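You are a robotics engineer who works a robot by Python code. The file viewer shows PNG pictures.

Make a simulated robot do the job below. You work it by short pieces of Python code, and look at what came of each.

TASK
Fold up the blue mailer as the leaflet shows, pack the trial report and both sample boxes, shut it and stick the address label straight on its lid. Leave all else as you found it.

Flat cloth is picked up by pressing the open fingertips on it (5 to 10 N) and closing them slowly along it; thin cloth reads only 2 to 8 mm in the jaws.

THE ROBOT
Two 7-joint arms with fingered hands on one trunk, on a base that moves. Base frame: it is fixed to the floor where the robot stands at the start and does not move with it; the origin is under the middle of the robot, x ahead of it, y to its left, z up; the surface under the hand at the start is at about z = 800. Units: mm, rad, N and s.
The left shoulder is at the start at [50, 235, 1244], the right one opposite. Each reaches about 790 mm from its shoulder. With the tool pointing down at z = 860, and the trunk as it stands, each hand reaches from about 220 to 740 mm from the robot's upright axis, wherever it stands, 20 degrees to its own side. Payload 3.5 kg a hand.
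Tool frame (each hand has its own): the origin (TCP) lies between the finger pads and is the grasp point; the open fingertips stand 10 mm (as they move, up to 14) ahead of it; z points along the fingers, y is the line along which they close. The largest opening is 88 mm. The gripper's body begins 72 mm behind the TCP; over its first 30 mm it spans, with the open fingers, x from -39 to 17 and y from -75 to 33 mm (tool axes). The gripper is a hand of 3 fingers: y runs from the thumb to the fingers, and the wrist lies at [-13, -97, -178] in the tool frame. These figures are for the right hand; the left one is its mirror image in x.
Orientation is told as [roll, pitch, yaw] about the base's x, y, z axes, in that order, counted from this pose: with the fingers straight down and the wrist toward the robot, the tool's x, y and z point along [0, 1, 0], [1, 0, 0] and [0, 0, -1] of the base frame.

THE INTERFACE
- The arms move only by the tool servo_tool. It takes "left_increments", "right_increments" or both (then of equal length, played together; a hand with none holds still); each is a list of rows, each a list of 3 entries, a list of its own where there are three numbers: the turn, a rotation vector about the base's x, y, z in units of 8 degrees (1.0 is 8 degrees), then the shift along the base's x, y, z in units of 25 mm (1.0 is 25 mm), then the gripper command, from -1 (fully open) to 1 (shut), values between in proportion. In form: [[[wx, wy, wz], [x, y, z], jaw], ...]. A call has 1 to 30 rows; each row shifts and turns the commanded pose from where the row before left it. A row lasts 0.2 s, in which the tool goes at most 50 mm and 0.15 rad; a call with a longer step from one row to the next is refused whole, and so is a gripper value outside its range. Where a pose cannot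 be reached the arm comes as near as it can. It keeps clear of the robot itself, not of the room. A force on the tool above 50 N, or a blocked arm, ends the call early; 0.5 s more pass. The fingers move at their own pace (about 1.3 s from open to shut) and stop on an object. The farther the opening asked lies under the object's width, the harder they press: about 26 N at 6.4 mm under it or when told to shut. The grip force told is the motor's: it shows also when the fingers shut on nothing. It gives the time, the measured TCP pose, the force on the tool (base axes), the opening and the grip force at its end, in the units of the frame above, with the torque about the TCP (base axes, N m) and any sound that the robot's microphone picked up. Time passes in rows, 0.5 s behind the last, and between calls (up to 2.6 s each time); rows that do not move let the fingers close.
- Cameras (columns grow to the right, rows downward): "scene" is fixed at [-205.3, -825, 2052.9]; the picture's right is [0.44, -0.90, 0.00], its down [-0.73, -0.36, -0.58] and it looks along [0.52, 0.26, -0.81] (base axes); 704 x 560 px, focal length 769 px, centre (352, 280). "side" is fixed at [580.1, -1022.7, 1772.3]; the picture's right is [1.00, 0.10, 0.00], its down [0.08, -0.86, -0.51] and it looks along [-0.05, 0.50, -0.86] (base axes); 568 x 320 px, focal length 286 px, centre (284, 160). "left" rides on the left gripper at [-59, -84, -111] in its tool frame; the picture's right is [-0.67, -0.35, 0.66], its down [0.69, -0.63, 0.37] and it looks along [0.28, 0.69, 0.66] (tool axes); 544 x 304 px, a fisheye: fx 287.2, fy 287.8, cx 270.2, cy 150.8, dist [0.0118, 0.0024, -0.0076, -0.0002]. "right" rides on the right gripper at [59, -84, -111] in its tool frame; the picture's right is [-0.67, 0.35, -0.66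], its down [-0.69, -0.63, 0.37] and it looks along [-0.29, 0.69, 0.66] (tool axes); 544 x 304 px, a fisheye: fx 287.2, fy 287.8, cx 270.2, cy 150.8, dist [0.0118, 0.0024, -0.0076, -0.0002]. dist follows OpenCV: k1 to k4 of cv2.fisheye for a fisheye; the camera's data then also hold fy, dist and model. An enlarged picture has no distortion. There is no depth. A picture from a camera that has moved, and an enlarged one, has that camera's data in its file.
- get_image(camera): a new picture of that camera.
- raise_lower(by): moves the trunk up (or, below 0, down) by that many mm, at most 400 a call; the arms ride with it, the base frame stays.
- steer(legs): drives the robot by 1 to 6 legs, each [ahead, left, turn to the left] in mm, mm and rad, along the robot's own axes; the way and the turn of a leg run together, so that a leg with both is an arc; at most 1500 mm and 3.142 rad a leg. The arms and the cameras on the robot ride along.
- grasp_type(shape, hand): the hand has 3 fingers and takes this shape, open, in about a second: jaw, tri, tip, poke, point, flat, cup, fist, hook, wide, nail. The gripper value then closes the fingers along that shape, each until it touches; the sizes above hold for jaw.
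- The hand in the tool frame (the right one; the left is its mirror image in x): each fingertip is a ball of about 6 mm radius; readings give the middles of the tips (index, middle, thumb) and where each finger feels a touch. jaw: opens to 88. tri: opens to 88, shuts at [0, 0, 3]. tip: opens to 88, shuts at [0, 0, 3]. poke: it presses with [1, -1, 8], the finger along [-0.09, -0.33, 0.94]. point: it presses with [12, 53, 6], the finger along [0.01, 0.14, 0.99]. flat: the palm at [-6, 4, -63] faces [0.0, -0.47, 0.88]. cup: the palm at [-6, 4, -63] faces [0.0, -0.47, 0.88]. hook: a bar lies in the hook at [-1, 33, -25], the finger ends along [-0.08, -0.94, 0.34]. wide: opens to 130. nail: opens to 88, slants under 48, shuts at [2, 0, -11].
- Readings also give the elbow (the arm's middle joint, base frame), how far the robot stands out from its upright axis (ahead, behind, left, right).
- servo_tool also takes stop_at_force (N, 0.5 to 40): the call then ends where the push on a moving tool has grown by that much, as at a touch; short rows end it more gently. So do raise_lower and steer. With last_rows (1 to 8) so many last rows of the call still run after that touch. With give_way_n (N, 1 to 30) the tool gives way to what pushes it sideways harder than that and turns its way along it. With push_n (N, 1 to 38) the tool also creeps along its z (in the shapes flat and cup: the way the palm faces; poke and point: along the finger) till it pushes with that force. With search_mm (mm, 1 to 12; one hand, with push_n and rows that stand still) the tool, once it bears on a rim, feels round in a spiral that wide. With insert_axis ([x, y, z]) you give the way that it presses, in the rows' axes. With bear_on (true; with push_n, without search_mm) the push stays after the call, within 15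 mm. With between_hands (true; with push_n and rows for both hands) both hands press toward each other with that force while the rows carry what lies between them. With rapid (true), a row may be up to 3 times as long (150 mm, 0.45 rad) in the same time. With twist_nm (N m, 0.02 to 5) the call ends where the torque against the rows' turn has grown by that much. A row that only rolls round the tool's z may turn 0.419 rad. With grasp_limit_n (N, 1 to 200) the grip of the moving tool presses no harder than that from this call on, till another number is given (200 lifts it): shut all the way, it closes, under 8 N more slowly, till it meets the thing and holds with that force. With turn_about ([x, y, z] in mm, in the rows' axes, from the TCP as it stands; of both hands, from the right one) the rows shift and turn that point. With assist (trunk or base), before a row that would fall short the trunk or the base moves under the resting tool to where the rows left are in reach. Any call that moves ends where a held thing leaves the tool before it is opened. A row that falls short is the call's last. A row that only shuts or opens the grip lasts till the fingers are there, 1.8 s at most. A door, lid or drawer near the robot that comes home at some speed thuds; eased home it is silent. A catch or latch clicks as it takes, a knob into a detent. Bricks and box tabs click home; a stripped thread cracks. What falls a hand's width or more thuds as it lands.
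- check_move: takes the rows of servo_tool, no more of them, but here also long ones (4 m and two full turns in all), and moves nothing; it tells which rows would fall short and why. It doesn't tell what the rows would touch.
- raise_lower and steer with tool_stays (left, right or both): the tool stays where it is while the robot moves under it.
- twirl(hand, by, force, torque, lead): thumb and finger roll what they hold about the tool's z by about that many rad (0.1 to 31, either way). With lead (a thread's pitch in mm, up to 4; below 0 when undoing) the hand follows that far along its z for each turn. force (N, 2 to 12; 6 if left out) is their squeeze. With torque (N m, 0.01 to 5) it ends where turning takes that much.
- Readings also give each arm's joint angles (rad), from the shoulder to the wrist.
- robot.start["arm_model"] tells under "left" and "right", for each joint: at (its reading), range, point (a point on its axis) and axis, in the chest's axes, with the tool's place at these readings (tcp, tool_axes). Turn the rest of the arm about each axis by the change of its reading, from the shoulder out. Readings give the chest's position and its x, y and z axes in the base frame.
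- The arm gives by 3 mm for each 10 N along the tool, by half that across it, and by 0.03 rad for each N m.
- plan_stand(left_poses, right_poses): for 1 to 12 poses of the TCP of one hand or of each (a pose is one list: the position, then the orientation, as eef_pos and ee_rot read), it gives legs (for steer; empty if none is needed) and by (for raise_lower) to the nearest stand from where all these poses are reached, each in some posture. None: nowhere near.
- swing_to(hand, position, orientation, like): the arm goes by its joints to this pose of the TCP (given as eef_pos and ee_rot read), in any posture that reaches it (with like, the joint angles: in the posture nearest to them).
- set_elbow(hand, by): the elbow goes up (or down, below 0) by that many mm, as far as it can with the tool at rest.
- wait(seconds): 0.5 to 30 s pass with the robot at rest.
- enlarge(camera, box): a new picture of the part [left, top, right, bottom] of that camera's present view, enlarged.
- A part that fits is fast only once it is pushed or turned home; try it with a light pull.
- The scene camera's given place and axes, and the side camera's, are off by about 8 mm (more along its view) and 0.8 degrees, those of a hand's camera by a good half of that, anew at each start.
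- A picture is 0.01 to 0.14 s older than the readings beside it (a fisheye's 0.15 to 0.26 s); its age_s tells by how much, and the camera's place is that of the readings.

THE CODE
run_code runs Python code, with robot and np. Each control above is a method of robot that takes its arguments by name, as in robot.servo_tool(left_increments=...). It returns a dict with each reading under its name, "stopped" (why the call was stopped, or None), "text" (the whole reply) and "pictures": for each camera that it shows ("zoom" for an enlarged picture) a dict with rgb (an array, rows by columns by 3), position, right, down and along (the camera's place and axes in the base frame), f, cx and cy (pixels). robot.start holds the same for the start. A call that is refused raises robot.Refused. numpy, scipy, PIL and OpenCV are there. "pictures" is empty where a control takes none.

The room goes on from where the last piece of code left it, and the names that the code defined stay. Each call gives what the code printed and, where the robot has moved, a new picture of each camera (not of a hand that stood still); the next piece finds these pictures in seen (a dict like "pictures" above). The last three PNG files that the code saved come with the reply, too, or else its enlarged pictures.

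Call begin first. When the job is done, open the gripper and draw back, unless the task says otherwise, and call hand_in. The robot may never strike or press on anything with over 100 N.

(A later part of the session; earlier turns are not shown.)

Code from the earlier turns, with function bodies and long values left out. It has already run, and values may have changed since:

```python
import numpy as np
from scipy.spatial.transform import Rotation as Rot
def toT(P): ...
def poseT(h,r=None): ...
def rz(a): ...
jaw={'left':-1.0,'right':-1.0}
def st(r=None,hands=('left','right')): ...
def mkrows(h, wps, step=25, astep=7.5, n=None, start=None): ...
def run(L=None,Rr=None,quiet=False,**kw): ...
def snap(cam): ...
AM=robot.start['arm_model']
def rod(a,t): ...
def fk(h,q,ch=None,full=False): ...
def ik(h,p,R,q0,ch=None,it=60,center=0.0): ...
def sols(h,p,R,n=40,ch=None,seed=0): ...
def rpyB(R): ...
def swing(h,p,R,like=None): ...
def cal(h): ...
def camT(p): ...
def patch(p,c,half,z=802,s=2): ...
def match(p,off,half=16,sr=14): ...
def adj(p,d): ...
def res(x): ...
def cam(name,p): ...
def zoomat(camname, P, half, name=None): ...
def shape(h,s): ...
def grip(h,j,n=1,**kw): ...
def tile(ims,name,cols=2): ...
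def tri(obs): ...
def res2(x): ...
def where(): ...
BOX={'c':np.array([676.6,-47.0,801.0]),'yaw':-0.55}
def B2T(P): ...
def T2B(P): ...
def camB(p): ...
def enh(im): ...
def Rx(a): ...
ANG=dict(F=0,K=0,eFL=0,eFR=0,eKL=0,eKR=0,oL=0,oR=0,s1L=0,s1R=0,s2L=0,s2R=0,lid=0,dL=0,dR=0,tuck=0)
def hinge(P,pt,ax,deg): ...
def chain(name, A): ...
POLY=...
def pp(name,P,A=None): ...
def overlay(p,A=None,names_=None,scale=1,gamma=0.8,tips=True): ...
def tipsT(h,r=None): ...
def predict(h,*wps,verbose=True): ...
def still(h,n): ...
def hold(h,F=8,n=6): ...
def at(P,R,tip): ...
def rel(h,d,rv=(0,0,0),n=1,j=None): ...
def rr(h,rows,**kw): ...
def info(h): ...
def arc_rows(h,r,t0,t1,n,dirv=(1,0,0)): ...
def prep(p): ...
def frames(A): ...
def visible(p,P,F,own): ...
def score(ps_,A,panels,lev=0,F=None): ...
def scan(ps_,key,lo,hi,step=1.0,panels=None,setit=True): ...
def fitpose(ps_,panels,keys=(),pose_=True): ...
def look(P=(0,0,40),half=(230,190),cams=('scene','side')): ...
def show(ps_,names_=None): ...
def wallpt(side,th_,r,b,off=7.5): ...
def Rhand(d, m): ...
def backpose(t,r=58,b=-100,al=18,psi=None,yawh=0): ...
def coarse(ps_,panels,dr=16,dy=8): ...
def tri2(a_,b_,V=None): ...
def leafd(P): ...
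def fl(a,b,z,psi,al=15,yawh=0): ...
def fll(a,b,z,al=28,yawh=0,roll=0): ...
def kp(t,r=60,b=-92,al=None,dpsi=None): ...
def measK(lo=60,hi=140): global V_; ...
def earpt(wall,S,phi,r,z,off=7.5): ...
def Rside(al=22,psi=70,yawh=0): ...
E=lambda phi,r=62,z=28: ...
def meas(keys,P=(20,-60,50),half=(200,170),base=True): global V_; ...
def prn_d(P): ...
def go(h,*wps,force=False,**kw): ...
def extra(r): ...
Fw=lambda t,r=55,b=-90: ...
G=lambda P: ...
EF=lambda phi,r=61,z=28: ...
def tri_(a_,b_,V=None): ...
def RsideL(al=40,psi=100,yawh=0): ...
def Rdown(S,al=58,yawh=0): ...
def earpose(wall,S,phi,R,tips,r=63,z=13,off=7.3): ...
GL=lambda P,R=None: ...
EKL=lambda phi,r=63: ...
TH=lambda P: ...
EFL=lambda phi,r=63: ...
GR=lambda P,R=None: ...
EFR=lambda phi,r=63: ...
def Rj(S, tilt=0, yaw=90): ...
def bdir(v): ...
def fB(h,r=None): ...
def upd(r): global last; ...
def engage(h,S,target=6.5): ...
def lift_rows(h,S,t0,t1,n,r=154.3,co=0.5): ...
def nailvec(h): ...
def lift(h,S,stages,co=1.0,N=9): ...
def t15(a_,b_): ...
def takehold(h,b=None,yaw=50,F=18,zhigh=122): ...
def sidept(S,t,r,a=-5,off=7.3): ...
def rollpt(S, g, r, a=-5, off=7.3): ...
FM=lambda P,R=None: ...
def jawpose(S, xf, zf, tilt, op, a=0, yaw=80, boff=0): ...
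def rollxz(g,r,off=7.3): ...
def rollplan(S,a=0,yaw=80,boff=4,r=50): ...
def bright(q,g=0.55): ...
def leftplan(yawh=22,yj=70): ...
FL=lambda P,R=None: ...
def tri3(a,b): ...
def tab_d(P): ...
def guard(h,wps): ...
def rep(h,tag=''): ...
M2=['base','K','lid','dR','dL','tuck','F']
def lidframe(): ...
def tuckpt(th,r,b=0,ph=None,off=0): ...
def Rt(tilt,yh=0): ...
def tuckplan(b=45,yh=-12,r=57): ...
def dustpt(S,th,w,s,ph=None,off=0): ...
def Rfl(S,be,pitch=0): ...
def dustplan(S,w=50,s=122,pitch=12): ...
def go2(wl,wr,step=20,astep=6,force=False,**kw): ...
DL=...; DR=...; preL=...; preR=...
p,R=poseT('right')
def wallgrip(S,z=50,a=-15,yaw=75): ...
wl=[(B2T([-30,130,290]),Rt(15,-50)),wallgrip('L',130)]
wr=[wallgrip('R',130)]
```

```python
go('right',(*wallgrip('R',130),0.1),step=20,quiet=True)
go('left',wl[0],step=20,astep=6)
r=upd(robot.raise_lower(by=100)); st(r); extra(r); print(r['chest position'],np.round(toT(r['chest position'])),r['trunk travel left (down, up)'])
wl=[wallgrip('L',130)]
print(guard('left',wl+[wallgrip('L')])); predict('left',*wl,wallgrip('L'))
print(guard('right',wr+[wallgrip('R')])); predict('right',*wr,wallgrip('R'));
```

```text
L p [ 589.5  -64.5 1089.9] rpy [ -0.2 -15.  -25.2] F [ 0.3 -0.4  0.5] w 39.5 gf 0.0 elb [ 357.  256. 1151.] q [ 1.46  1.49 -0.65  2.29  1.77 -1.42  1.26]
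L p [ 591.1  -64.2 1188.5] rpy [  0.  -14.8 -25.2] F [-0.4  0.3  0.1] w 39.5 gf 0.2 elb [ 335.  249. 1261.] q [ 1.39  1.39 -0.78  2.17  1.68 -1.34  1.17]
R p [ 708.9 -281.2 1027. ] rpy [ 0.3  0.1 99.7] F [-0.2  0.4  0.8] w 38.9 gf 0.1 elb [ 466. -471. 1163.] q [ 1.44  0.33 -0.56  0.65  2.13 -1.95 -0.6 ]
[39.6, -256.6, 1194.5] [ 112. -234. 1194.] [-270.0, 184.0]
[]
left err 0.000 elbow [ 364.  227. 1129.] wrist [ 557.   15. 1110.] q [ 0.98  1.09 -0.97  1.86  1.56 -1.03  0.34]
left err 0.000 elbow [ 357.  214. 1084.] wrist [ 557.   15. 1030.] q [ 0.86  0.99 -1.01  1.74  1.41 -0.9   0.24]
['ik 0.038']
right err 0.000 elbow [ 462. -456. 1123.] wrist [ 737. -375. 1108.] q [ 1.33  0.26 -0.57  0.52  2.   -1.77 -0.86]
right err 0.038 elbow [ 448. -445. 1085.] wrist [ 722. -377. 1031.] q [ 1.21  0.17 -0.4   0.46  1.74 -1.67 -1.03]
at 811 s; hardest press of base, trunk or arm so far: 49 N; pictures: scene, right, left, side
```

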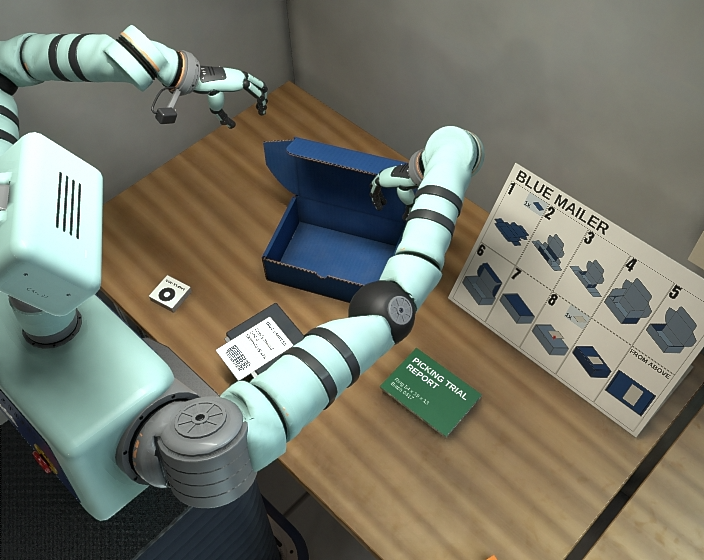

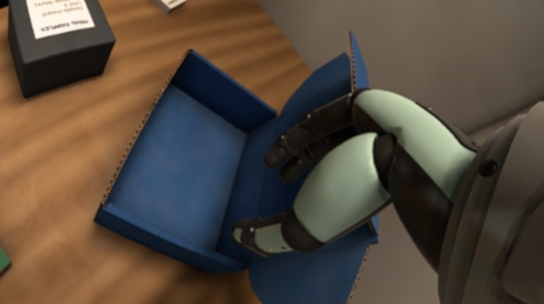

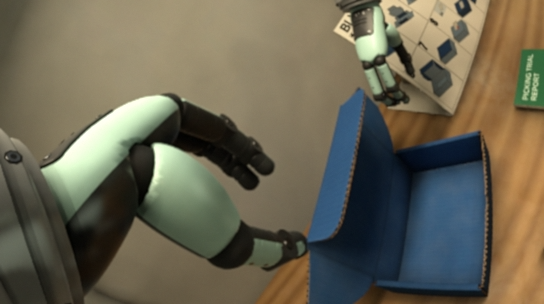

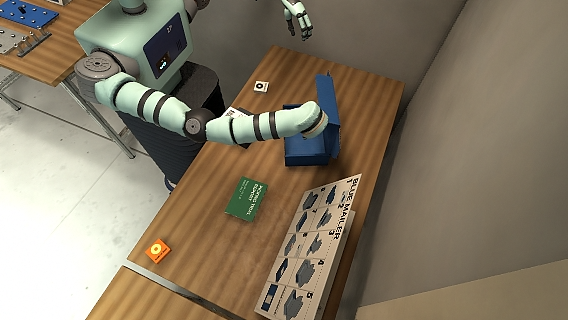

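```python
gl=lambda z:wallgrip('L',z,-20,72); gr=lambda z:wallgrip('R',z,-35,62)
print(guard('right',[gr(130),gr(52)]))
go2([gl(130)],[gr(130)],step=25,quiet=True)
go2([gl(52)],[gr(52)],step=12,quiet=True)
jaw['left']=jaw['right']=1.0
run(L=still('left',3),Rr=still('right',3),grasp_limit_n=12,quiet=True); rep('left'); rep('right')
def movebox(cn,yn,dz=1.0,n=4):
    c0=BOX['c'].copy(); y0=BOX['yaw']; W_={}
    for h in ('left','right'):
        p,R=poseT(h); pb=T2B(p); W_[h]=[]
        for t in np.linspace(0,1,n+1)[1:]:
            y=y0+(yn-y0)*t; c=c0+(np.array([*cn,800.])-c0)*t
            W_[h].append((c+rz(y)@pb+[0,0,dz if t<1 else 0],rz(y-y0)@R))
    go2(W_['left'],W_['right'],step=6,astep=2,quiet=True); BOX['c']=np.array([*cn,800.]); BOX['yaw']=yn
movebox((660,-165),5.); rep('left'); rep('right')
jaw['left']=jaw['right']=0.1
run(L=still('left',3),Rr=still('right',3),quiet=True)
pl,Rl_=poseT('left'); pr,Rr_=poseT('right')
go2([(pl+[0,0,60],Rl_),(pl+bdir([0,60,110]),Rl_)],[(pr+[0,0,60],Rr_),(pr+bdir([0,-60,110]),Rr_)],step=20)
V_=look((40,0,140),(240,230)); fitpose(V_,M2,keys=['K','F','lid','tuck']); show(V_)
```

```text
[]
 [ 0.1 -1.1  0.2] [0.1 1.2 0.2] w 6.3 gf 11.6 [[-21.0, 108.0, 48.0], [-7.0, 108.0, 50.0], [-21.0, 124.0, 50.0]] []
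 [0.1 1.2 0.2] [ 0.1 -1.1  0.2] w 8.8 gf 11.7 [[-35.0, -111.0, 51.0], [-20.0, -110.0, 51.0], [-37.0, -128.0, 53.0]] []
 [-0.7 -1.4  0.4] [0.1 1.1 0.8] w 8.4 gf 8.3 [[-21.0, 109.0, 49.0], [-5.0, 108.0, 50.0], [-21.0, 127.0, 51.0]] []
 [0.1 1.1 0.8] [-0.7 -1.4  0.4] w 8.5 gf 11.7 [[-39.0, -111.0, 49.0], [-21.0, -110.0, 50.0], [-40.0, -128.0, 51.0]] []
L p [625.2   9.9 962.9] rpy [  0.1  -0.1 -67.2] F [-0.2 -0.6  0.4] w 40.5 gf 0.0 elb [ 346.  243. 1155.] q [ 0.99  1.2  -0.88  1.63  2.14 -1.19 -0.36]
R p [ 640.5 -347.6  964.3] rpy [ 0.3 -0.1 67. ] F [-0.5 -0.6 -0.6] w 39.4 gf 0.0 elb [ 396. -613. 1062.] q [ 0.94  0.68 -0.56  1.58  1.76 -1.57  0.06]
box [ 658.76 -165.01  800.  ] 4.94 {'K': np.float64(86.6), 'F': np.float64(89.6), 'lid': np.float64(0.1), 'tuck': np.float64(70.2)}
at 825 s; hardest press of base, trunk or arm so far: 49 N; pictures: scene, right, left, side, a.png, b.png
```

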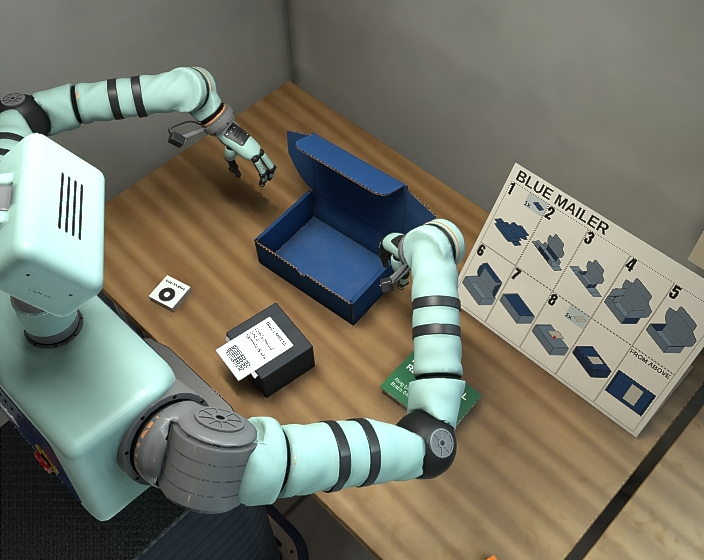

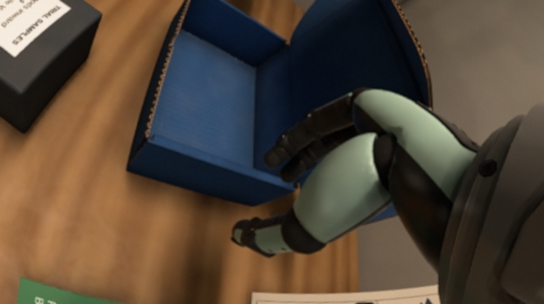

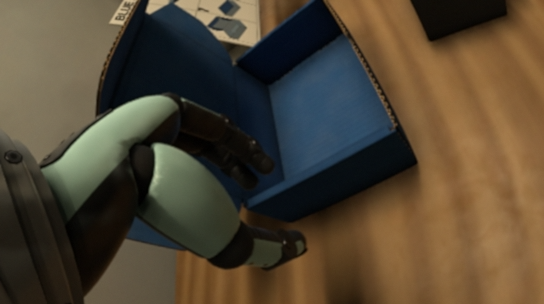

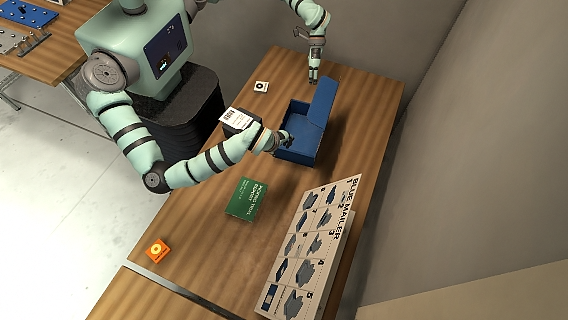

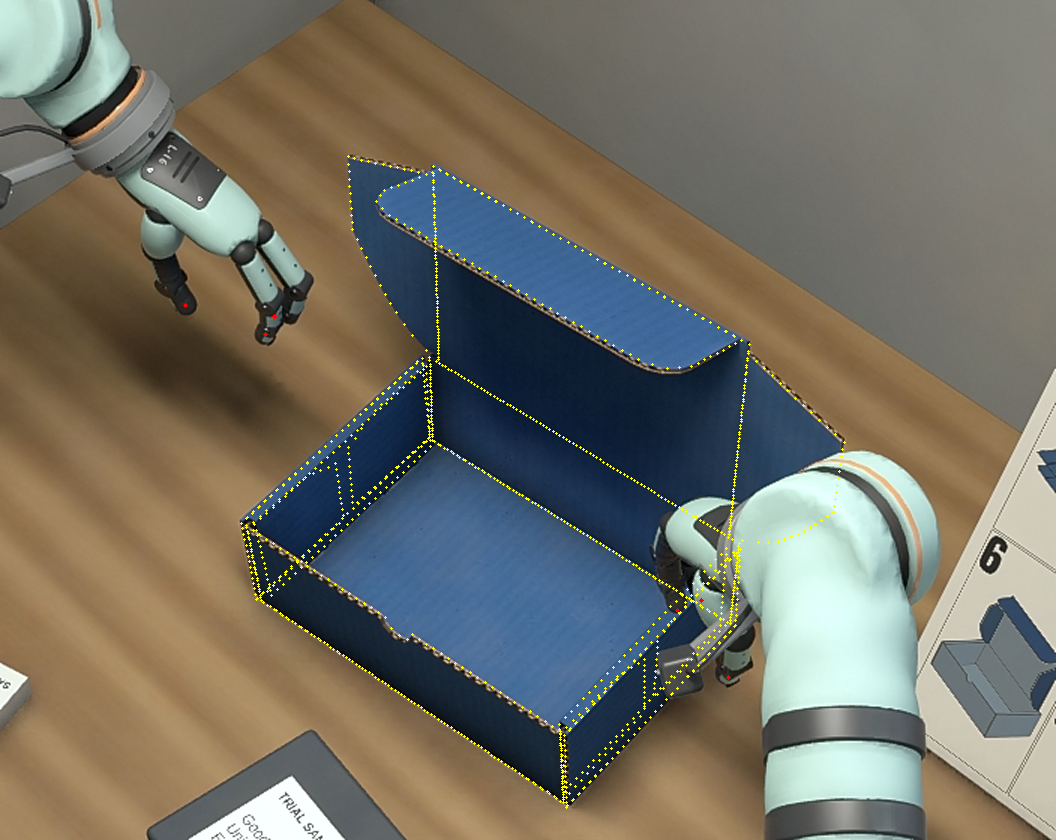

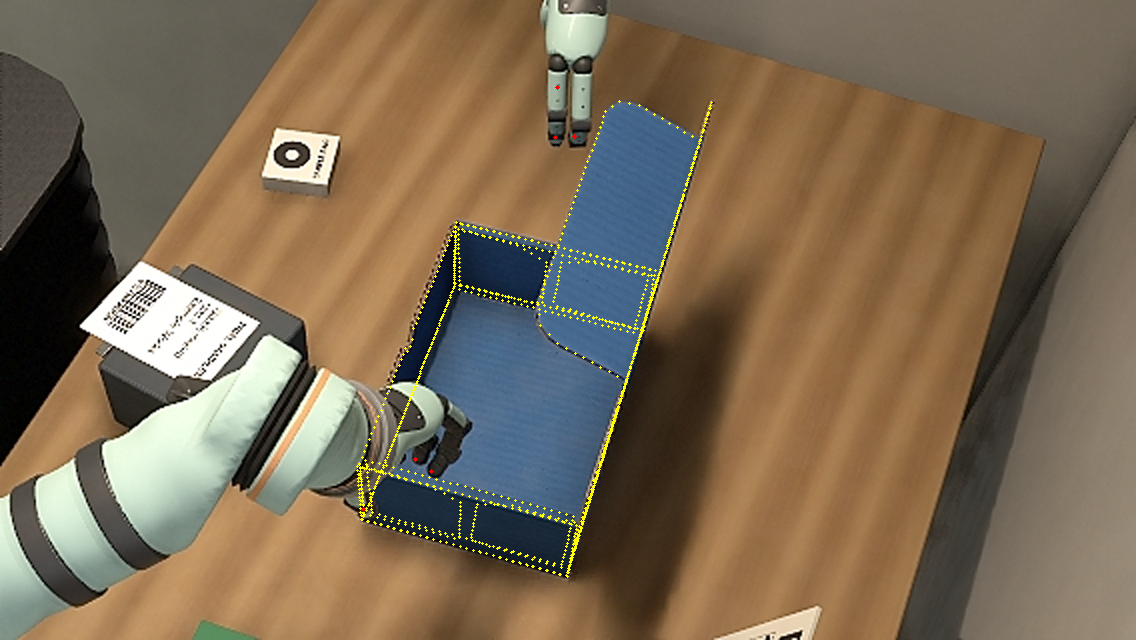

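```python
def dustplan(S,w=50,s=102,pitch=25):
    return [(at(dustpt(S,th,w,s),Rfl(S,be,pitch),[0,0,3]),Rfl(S,be,pitch)) for th,be in ((0,20),(15,29),(30,37),(45,44),(60,50),(75,55),(88,58))]
for pitch in (15,30):
    DL=dustplan('L',50,102,pitch); DR=dustplan('R',50,102,pitch)
    preL=(DL[0][0]-50*DL[0][1][:,2],DL[0][1]); preR=(DR[0][0]-50*DR[0][1][:,2],DR[0][1])
    print(pitch,guard('left',[preL]+DL)); predict('left',preL,DL[0],DL[3],DL[-1])
    print(guard('right',[preR]+DR)); predict('right',preR,DR[0],DR[3],DR[-1]);
```

```text
15 []
left err 0.000 elbow [ 288.  263. 1092.] wrist [ 552.  169. 1026.] q [ 0.59  1.17 -0.71  1.59  2.58 -0.04  0.08]
left err 0.000 elbow [ 320.  243. 1085.] wrist [ 572.  125. 1013.] q [ 0.72  1.09 -0.86  1.54  2.54  0.07  0.06]
left err 0.000 elbow [ 329.  243. 1100.] wrist [ 503.   31. 1015.] q [ 0.81  1.12 -1.11  1.92  2.5   1.05 -0.27]
left err 0.000 elbow [ 361.  200. 1069.] wrist [ 487.  -53. 1015.] q [ 0.86  0.92 -1.15  1.97  2.33  1.63 -0.55]
[]
right err 0.000 elbow [ 338. -579.  974.] wrist [ 612. -507. 1028.] q [ 0.62  0.46 -0.21  1.43  1.36 -0.68  0.98]
right err 0.000 elbow [ 353. -546.  972.] wrist [ 624. -461. 1015.] q [ 0.68  0.36 -0.25  1.34  1.24 -0.62  0.98]
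right err 0.000 elbow [ 275. -430.  917.] wrist [ 540. -380. 1017.] q [ 0.43 -0.1  -0.06  1.7   0.21 -0.77  1.54]
right err 0.000 elbow [ 242. -354.  928.] wrist [ 509. -300. 1018.] q [ 0.36 -0.37 -0.11  1.71 -0.45 -0.75  1.88]
30 []
left err 0.000 elbow [ 345.  248. 1247.] wrist [ 560.  151. 1082.] q [ 1.51  1.37 -1.91  1.69  2.15  0.28  0.72]
left err 0.001 elbow [ 382.  219. 1238.] wrist [ 578.  112. 1058.] q [ 1.55  1.21 -1.99  1.62  2.25  0.39  0.63]
left err 0.000 elbow [ 413.  171. 1282.] wrist [ 514.   21. 1060.] q [ 1.81  1.06 -2.3   1.96  2.77  1.15  0.17]
left err 0.000 elbow [ 426.  168. 1219.] wrist [ 500.  -60. 1060.] q [ 1.54  0.99 -1.85  2.01  2.83  1.67 -0.29]
[]
right err 0.000 elbow [ 361. -587.  998.] wrist [ 617. -488. 1085.] q [ 0.72  0.51 -0.26  1.51  1.13 -0.94  1.28]
right err 0.000 elbow [ 370. -554.  991.] wrist [ 628. -446. 1060.] q [ 0.75  0.41 -0.31  1.41  1.01 -0.87  1.27]
right err 0.000 elbow [ 319. -485.  937.] wrist [ 549. -368. 1062.] q [ 0.57  0.12 -0.26  1.74  0.26 -1.18  1.89]
right err 0.000 elbow [ 297. -412.  931.] wrist [ 521. -291. 1063.] q [ 0.53 -0.12 -0.3   1.73 -0.16 -1.33  2.13]
at 825 s; hardest press of base, trunk or arm so far: 49 N; pictures: none, as the robot has not moved
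```

```python
r=upd(robot.set_elbow(hand='left',by=-110)); st(r,['left']); extra(r)
pitch=28
DL=dustplan('L',50,102,pitch); DR=dustplan('R',50,102,pitch)
preL=(DL[0][0]-50*DL[0][1][:,2],DL[0][1]); preR=(DR[0][0]-50*DR[0][1][:,2],DR[0][1])
print(pitch,guard('left',[preL]+DL)); predict('left',preL,DL[0],DL[3],DL[-1])
print(guard('right',[preR]+DR)); predict('right',preR,DR[0],DR[3],DR[-1]);
print(T2B(preL[0]),T2B(preR[0]))
```

```text
L p [625.3  10.1 963. ] rpy [  0.1  -0.3 -67.2] F [-0.9  1.1  0.2] w 40.5 gf 0.0 elb [ 341.  195. 1048.] q [ 0.7   0.82 -0.24  1.61  1.94 -1.78 -0.12]
28 []
left err 0.000 elbow [290. 175. 976.] wrist [ 559.  153. 1075.] q [ 0.45  0.64  0.06  1.65  1.27 -1.01  1.19]
left err 0.000 elbow [305. 145. 966.] wrist [ 577.  113. 1052.] q [ 0.49  0.54 -0.01  1.59  1.14 -0.95  1.19]
left err 0.000 elbow [265.  65. 915.] wrist [ 512.   22. 1054.] q [ 0.36  0.22  0.01  1.94  0.38 -1.18  1.77]
left err 0.000 elbow [255. -18. 907.] wrist [ 498.  -59. 1055.] q [ 0.35 -0.05 -0.07  1.97 -0.09 -1.29  1.98]
[]
right err 0.000 elbow [ 356. -586.  994.] wrist [ 615. -492. 1077.] q [ 0.7   0.51 -0.25  1.5   1.15 -0.91  1.25]
right err 0.000 elbow [ 367. -553.  988.] wrist [ 627. -449. 1053.] q [ 0.74  0.4  -0.3   1.4   1.03 -0.83  1.24]
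right err 0.000 elbow [ 310. -477.  932.] wrist [ 547. -370. 1055.] q [ 0.54  0.09 -0.23  1.73  0.24 -1.12  1.85]
right err 0.000 elbow [ 285. -402.  928.] wrist [ 519. -293. 1056.] q [ 0.49 -0.17 -0.27  1.73 -0.22 -1.24  2.08]
[ 74.76 204.27 201.88] [  74.76 -204.27  201.88]
at 826 s; hardest press of base, trunk or arm so far: 49 N; pictures: scene, side
```

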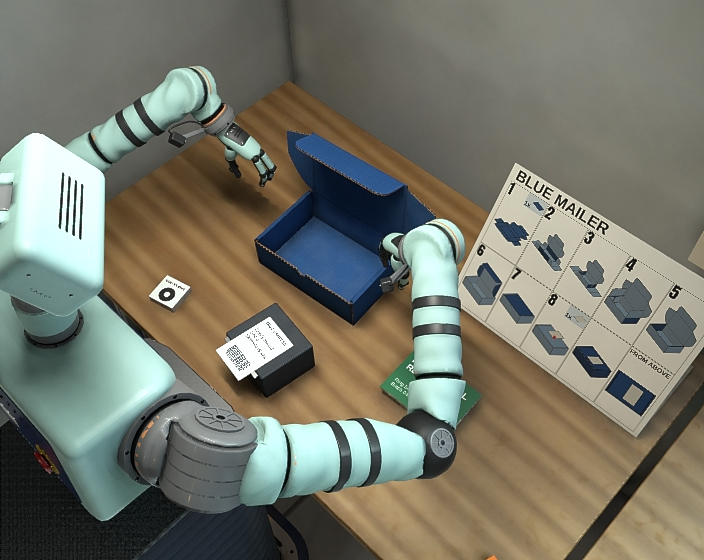

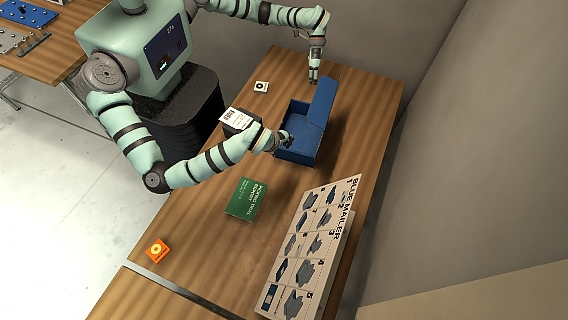

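```python
go2([(preL[0]+bdir([-40,15,0]),preL[1]),preL],[(preR[0]+bdir([-40,-15,0]),preR[1]),preR],step=20,astep=6)
go2([DL[0]],[DR[0]],step=7,quiet=True); rep('left'); rep('right')
V_=look((80,0,170),(250,230)); show(V_)
```

```text
L p [ 716.3   45.2 1002. ] rpy [-61.8   0.3  24.5] F [ 0.7 -0.4 -0.8] w 40.5 gf 0.1 elb [290. 171. 978.] q [ 0.45  0.64  0.06  1.64  1.29 -1.02  1.18]
R p [ 751.4 -361.  1001.6] rpy [ 61.9   0.  -15. ] F [ 0.1  0.  -0.2] w 39.4 gf 0.1 elb [ 353. -584.  991.] q [ 0.7   0.48 -0.22  1.51  1.14 -0.94  1.23]
 [ 0.1  0.6 -0.2] [0.1 0.7 0.2] w 40.5 gf 0.1 [[116.0, 166.0, 181.0], [113.0, 172.0, 168.0], [66.0, 150.0, 177.0]] []
 [0.1 0.7 0.2] [ 0.1  0.6 -0.2] w 39.4 gf 0.0 [[116.0, -165.0, 181.0], [114.0, -171.0, 169.0], [67.0, -151.0, 177.0]] []
at 833 s; hardest press of base, trunk or arm so far: 49 N; pictures: scene, right, left, side, a.png, b.png
```

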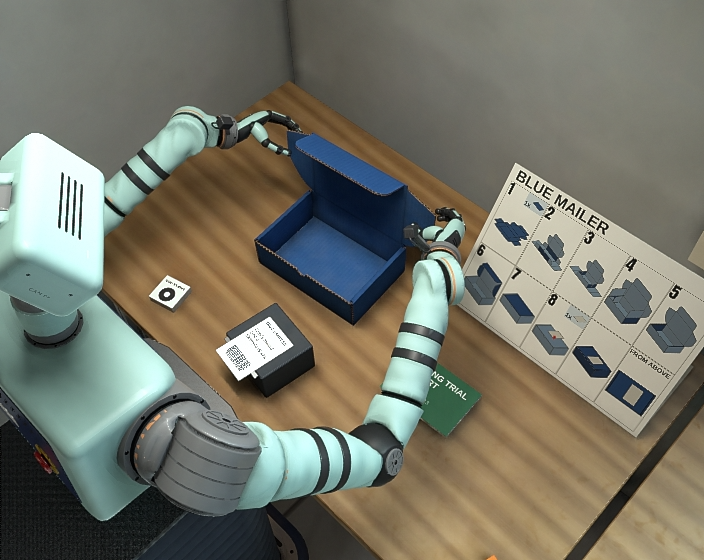

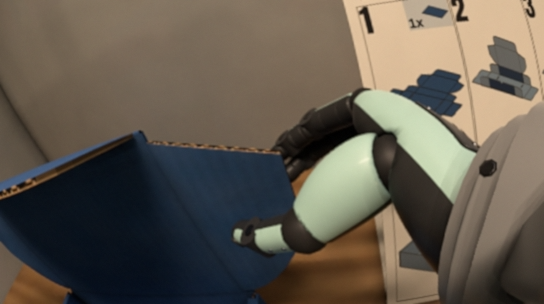

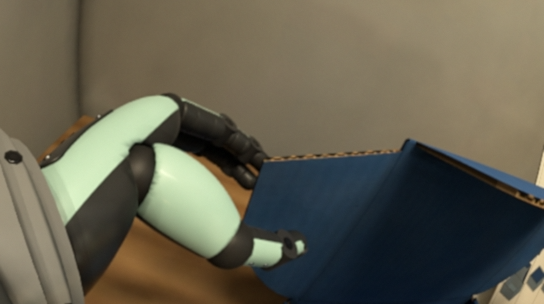

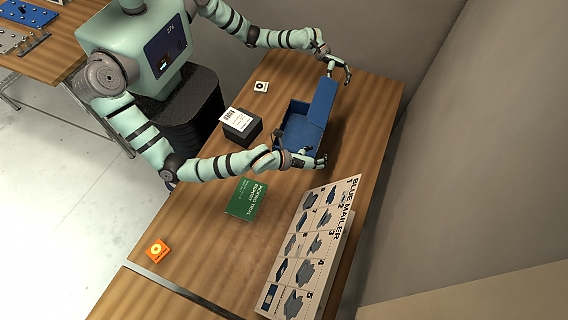

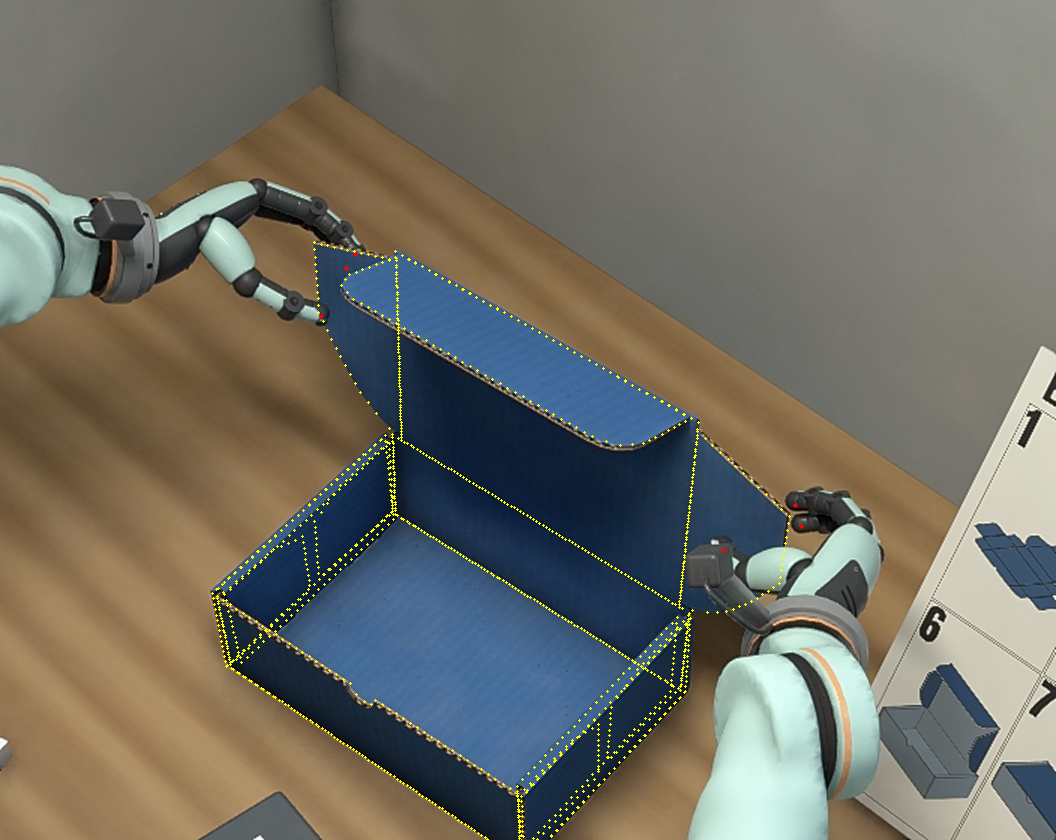

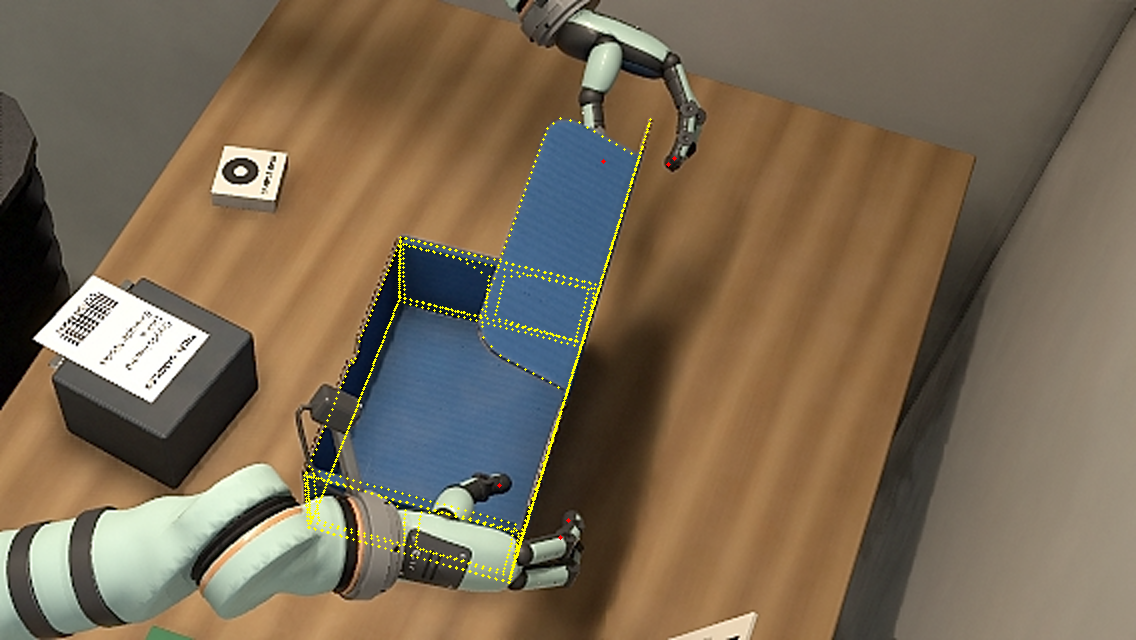

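```python
jaw['left']=jaw['right']=1.0
run(L=still('left',3),Rr=still('right',3),grasp_limit_n=16,quiet=True); rep('left'); rep('right')
for i in (1,2,3):
    go2([DL[i]],[DR[i]],step=3.5,astep=3,quiet=True); rep('left',i)
ANG['dL']=ANG['dR']=45
V_=look((60,0,150),(230,210)); fitpose(V_,M2,keys=['lid','dL','dR']); show(V_)
```

```text
[-0.1 -0.1 -0.1] [-0.   0.2  0.2] w 0.0 gf 15.8 [[94.0, 158.0, 181.0], [94.0, 163.0, 170.0], [85.0, 157.0, 178.0]] []
 [-0.   0.2  0.2] [-0.1 -0.1 -0.1] w 0.1 gf 15.2 [[95.0, -157.0, 182.0], [94.0, -164.0, 168.0], [85.0, -158.0, 177.0]] []
1 [ 0.6 -0.4  1. ] [-1.1  0.5 -0.1] w 0.0 gf 15.5 [[79.0, 158.0, 183.0], [79.0, 165.0, 170.0], [70.0, 157.0, 177.0]] []
2 [-0.2  4.9 -0.1] [-0.5 -4.8  0.3] w 0.0 gf 16.3 [[71.0, 156.0, 184.0], [68.0, 164.0, 170.0], [62.0, 153.0, 178.0]] []
3 [0.  3.8 0.2] [ 0.1 -5.3 -1.1] w 0.0 gf 16.7 [[59.0, 144.0, 183.0], [53.0, 150.0, 173.0], [49.0, 139.0, 182.0]] []
box [ 653.38 -147.24  800.  ] -0.17 {'lid': np.float64(-0.1), 'dL': np.float64(46.6), 'dR': np.float64(52.2)}
at 840 s; hardest press of base, trunk or arm so far: 49 N; pictures: scene, right, left, side, a.png, b.png
```

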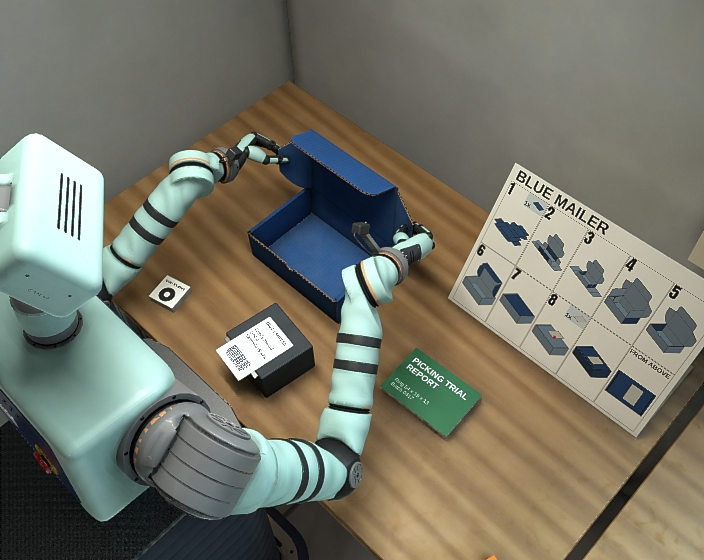

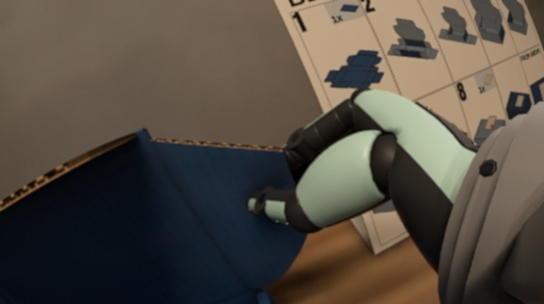

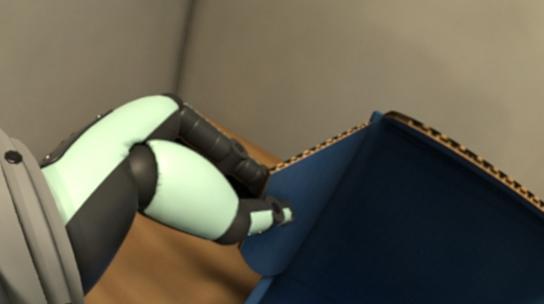

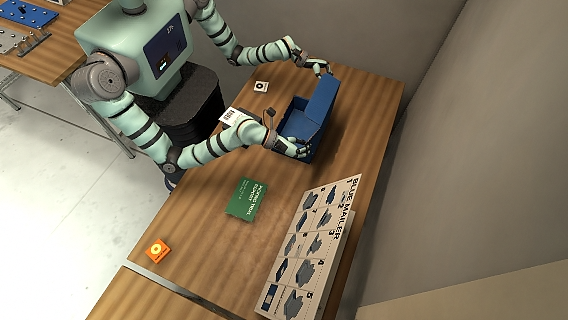

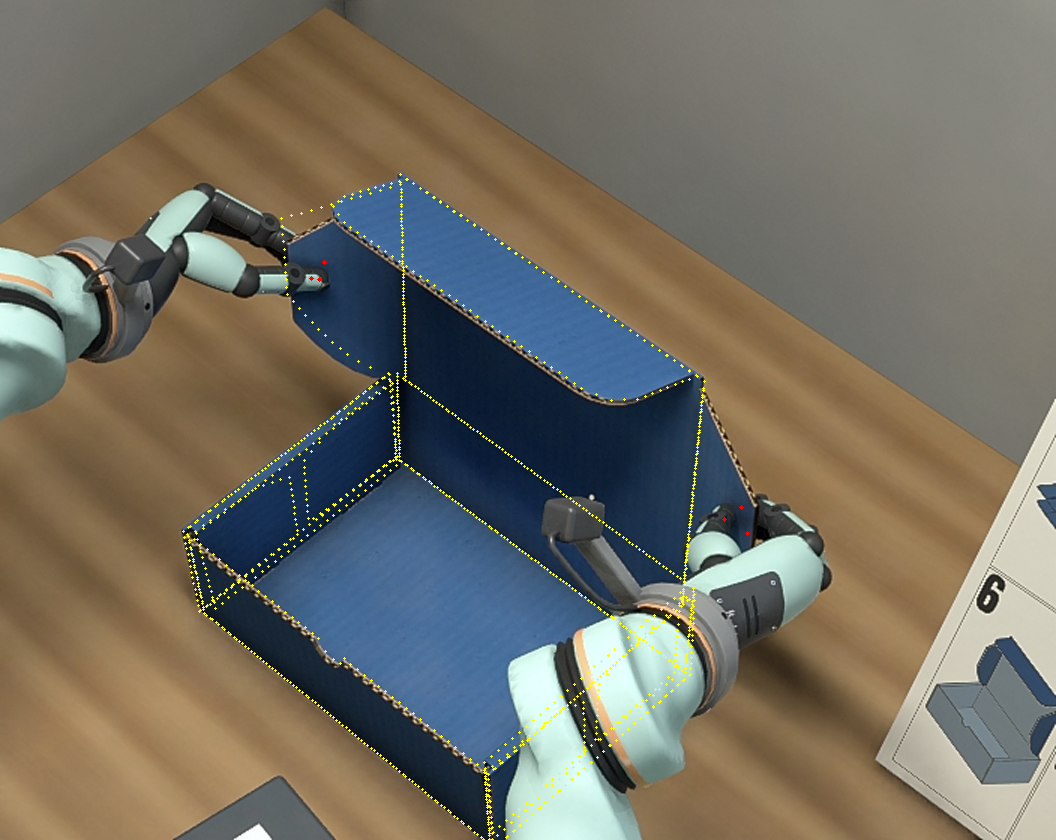

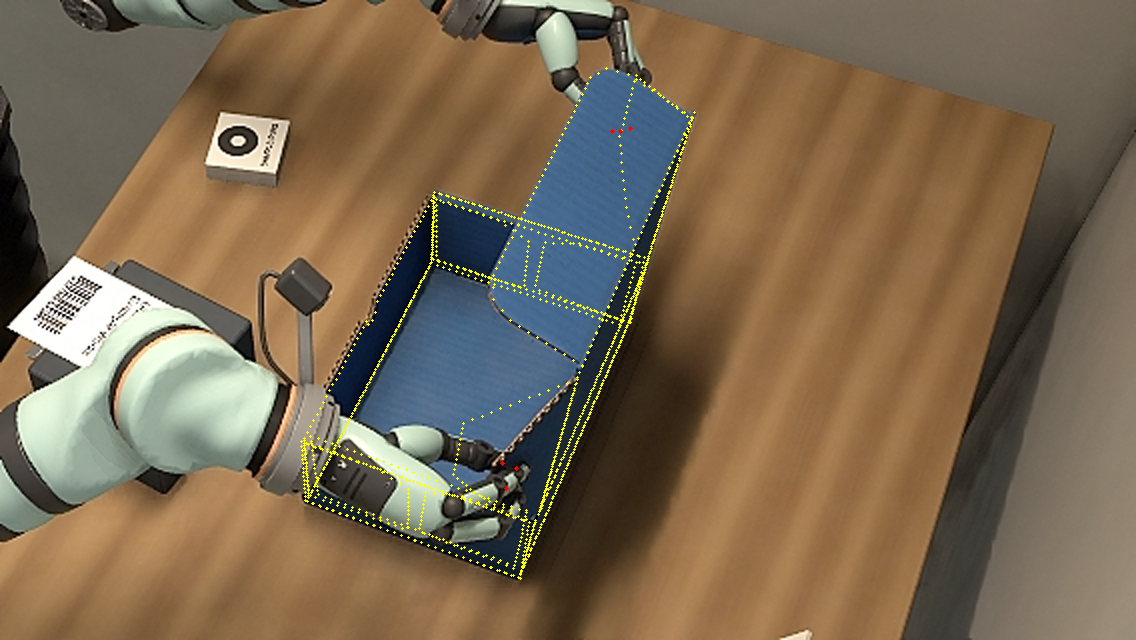

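```python
scan(V_,'dL',30,90); scan(V_,'dR',10,60)
def twist(w,S,db):
    sb=1 if S=='L' else -1; R=rz(sb*db)@w[1]; return (w[0]+w[1]@[0,0,3]-R@[0,0,3],R)
go2([twist(DL[4],'L',-8)],[twist(DR[4],'R',8)],step=3.5,astep=3,quiet=True); rep('left',4); rep('right')
def measd(rl=(40,110),rr_=(20,100)):
    global V_
    V_=look((60,0,150),(230,210)); M3=['base','K','lid','tuck','F']; coarse(V_,M3,dr=8,dy=4); fitpose(V_,M3,keys=['lid'])
    V_+= [prep(cam(c,snap(c))) for c in ('left','right')]
    scan(V_,'dL',*rl); scan(V_,'dR',*rr_); show(V_[:2])
measd()
```

```text
dL [(67.0, 74.8), (35.0, 58.0), (43.0, 57.6)] med 57.1
dR [(24.0, 80.4), (30.0, 69.5), (52.0, 60.1)] med 55.1
4 [0.2 5.  1.7] [-0.  -4.6 -0.6] w 0.0 gf 16.2 [[44.0, 123.0, 183.0], [38.0, 127.0, 172.0], [34.0, 116.0, 181.0]] []
 [-0.  -4.6 -0.6] [0.2 5.  1.7] w 0.2 gf 16.1 [[69.0, -147.0, 184.0], [65.0, -153.0, 171.0], [62.0, -142.0, 181.0]] []
box [ 658.38 -154.81  800.  ] 3.26 {'lid': np.float64(1.1)}
dL [(88.0, 106.9), (72.0, 106.5), (42.0, 75.3)] med 82.4
dR [(52.0, 121.1), (91.0, 95.9), (75.0, 77.5)] med 85.8
at 842 s; hardest press of base, trunk or arm so far: 49 N; pictures: scene, right, left, side, a.png, b.png
```

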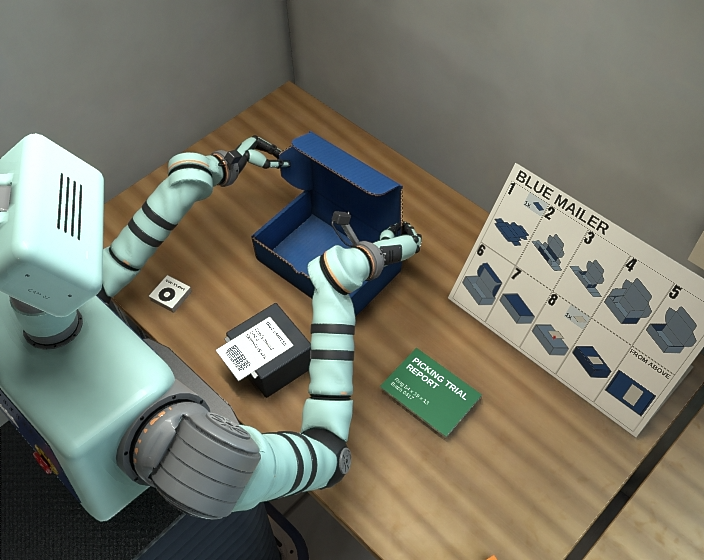

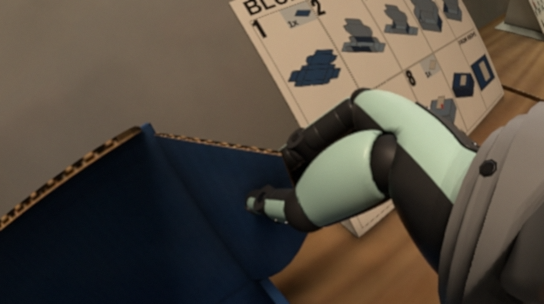

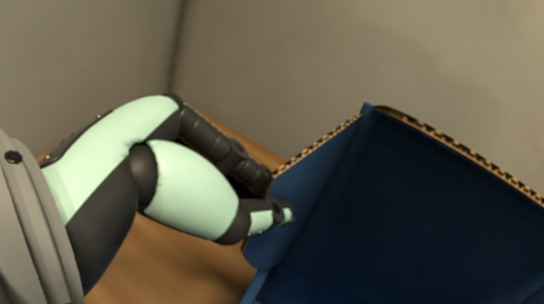

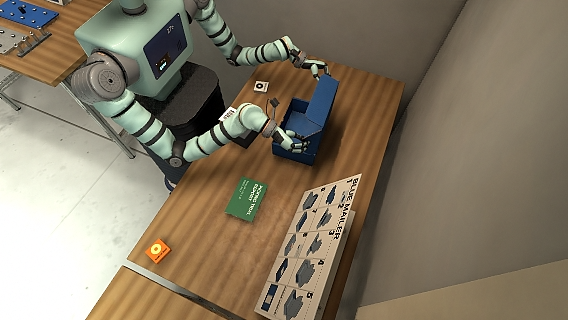

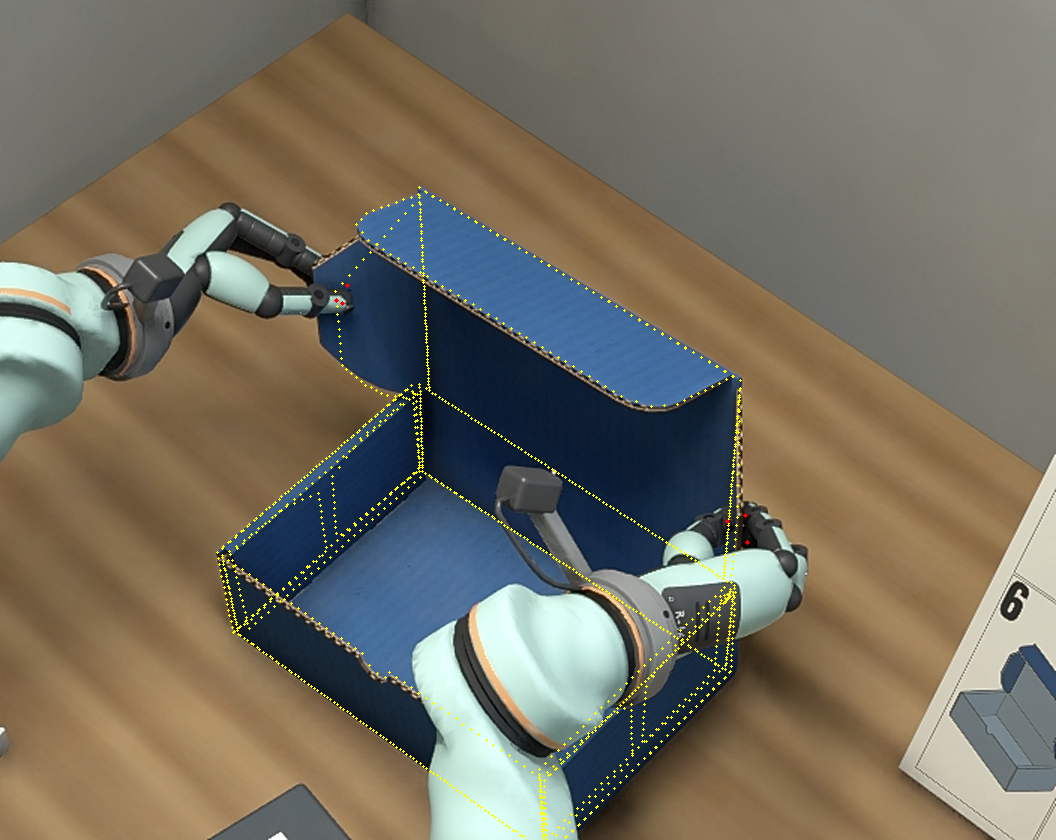

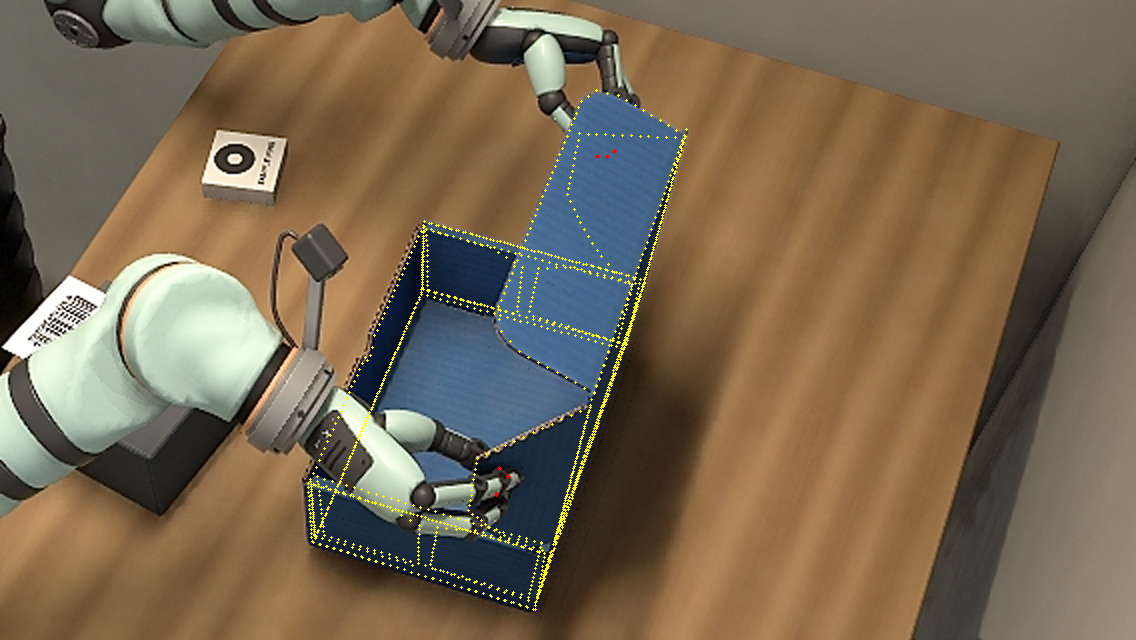

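```python
go2([twist(DL[5],'L',-9)],[twist(DR[5],'R',10)],step=3.5,astep=3,quiet=True); rep('left',5); rep('right')
go2([twist(DL[6],'L',-8)],[twist(DR[6],'R',12)],step=3.5,astep=3,quiet=True); rep('left',6); rep('right')
st()
measd((75,115),(60,105))
```

```text
5 [-0.3  6.5  3. ] [ 0.4 -5.5 -0.6] w 0.0 gf 16.2 [[43.0, 118.0, 183.0], [38.0, 122.0, 172.0], [34.0, 112.0, 181.0]] []
 [ 0.4 -5.5 -0.6] [-0.3  6.5  3. ] w 0.0 gf 15.8 [[50.0, -135.0, 186.0], [42.0, -137.0, 173.0], [42.0, -127.0, 183.0]] []
6 [-0.2  9.2  0.9] [ -0.5 -10.5  -0.2] w 0.0 gf 16.1 [[43.0, 106.0, 182.0], [37.0, 110.0, 170.0], [32.0, 98.0, 179.0]] []
 [ -0.5 -10.5  -0.2] [-0.2  9.2  0.9] w 0.0 gf 16.0 [[49.0, -127.0, 184.0], [41.0, -128.0, 173.0], [43.0, -117.0, 184.0]] []
L p [687.6 -46.8 979.4] rpy [-61.8  -0.1  55.2] F [-0.7  9.2  0.9] w 0.0 gf 16.1 elb [260.  47. 914.] q [ 0.35  0.2  -0.16  1.99  0.15 -1.3   2.06]
R p [ 706.4 -277.3  981.1] rpy [ 61.5  -0.6 -65.7] F [  0.1 -10.5  -0.2] w 0.0 gf 16.0 elb [ 320. -435.  942.] q [ 0.62 -0.03 -0.5   1.64 -0.22 -1.61  2.63]
box [ 658.54 -170.13  800.  ] 4.9 {'lid': np.float64(0.1)}
dL [(83.0, 131.0), (96.0, 112.6), (115.0, 91.0)] med 104.2
dR [(93.0, 148.3), (60.0, 117.8), (67.0, 106.1)] med 107.4
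at 844 s; hardest press of base, trunk or arm so far: 49 N; pictures: scene, right, left, side, a.png, b.png
```

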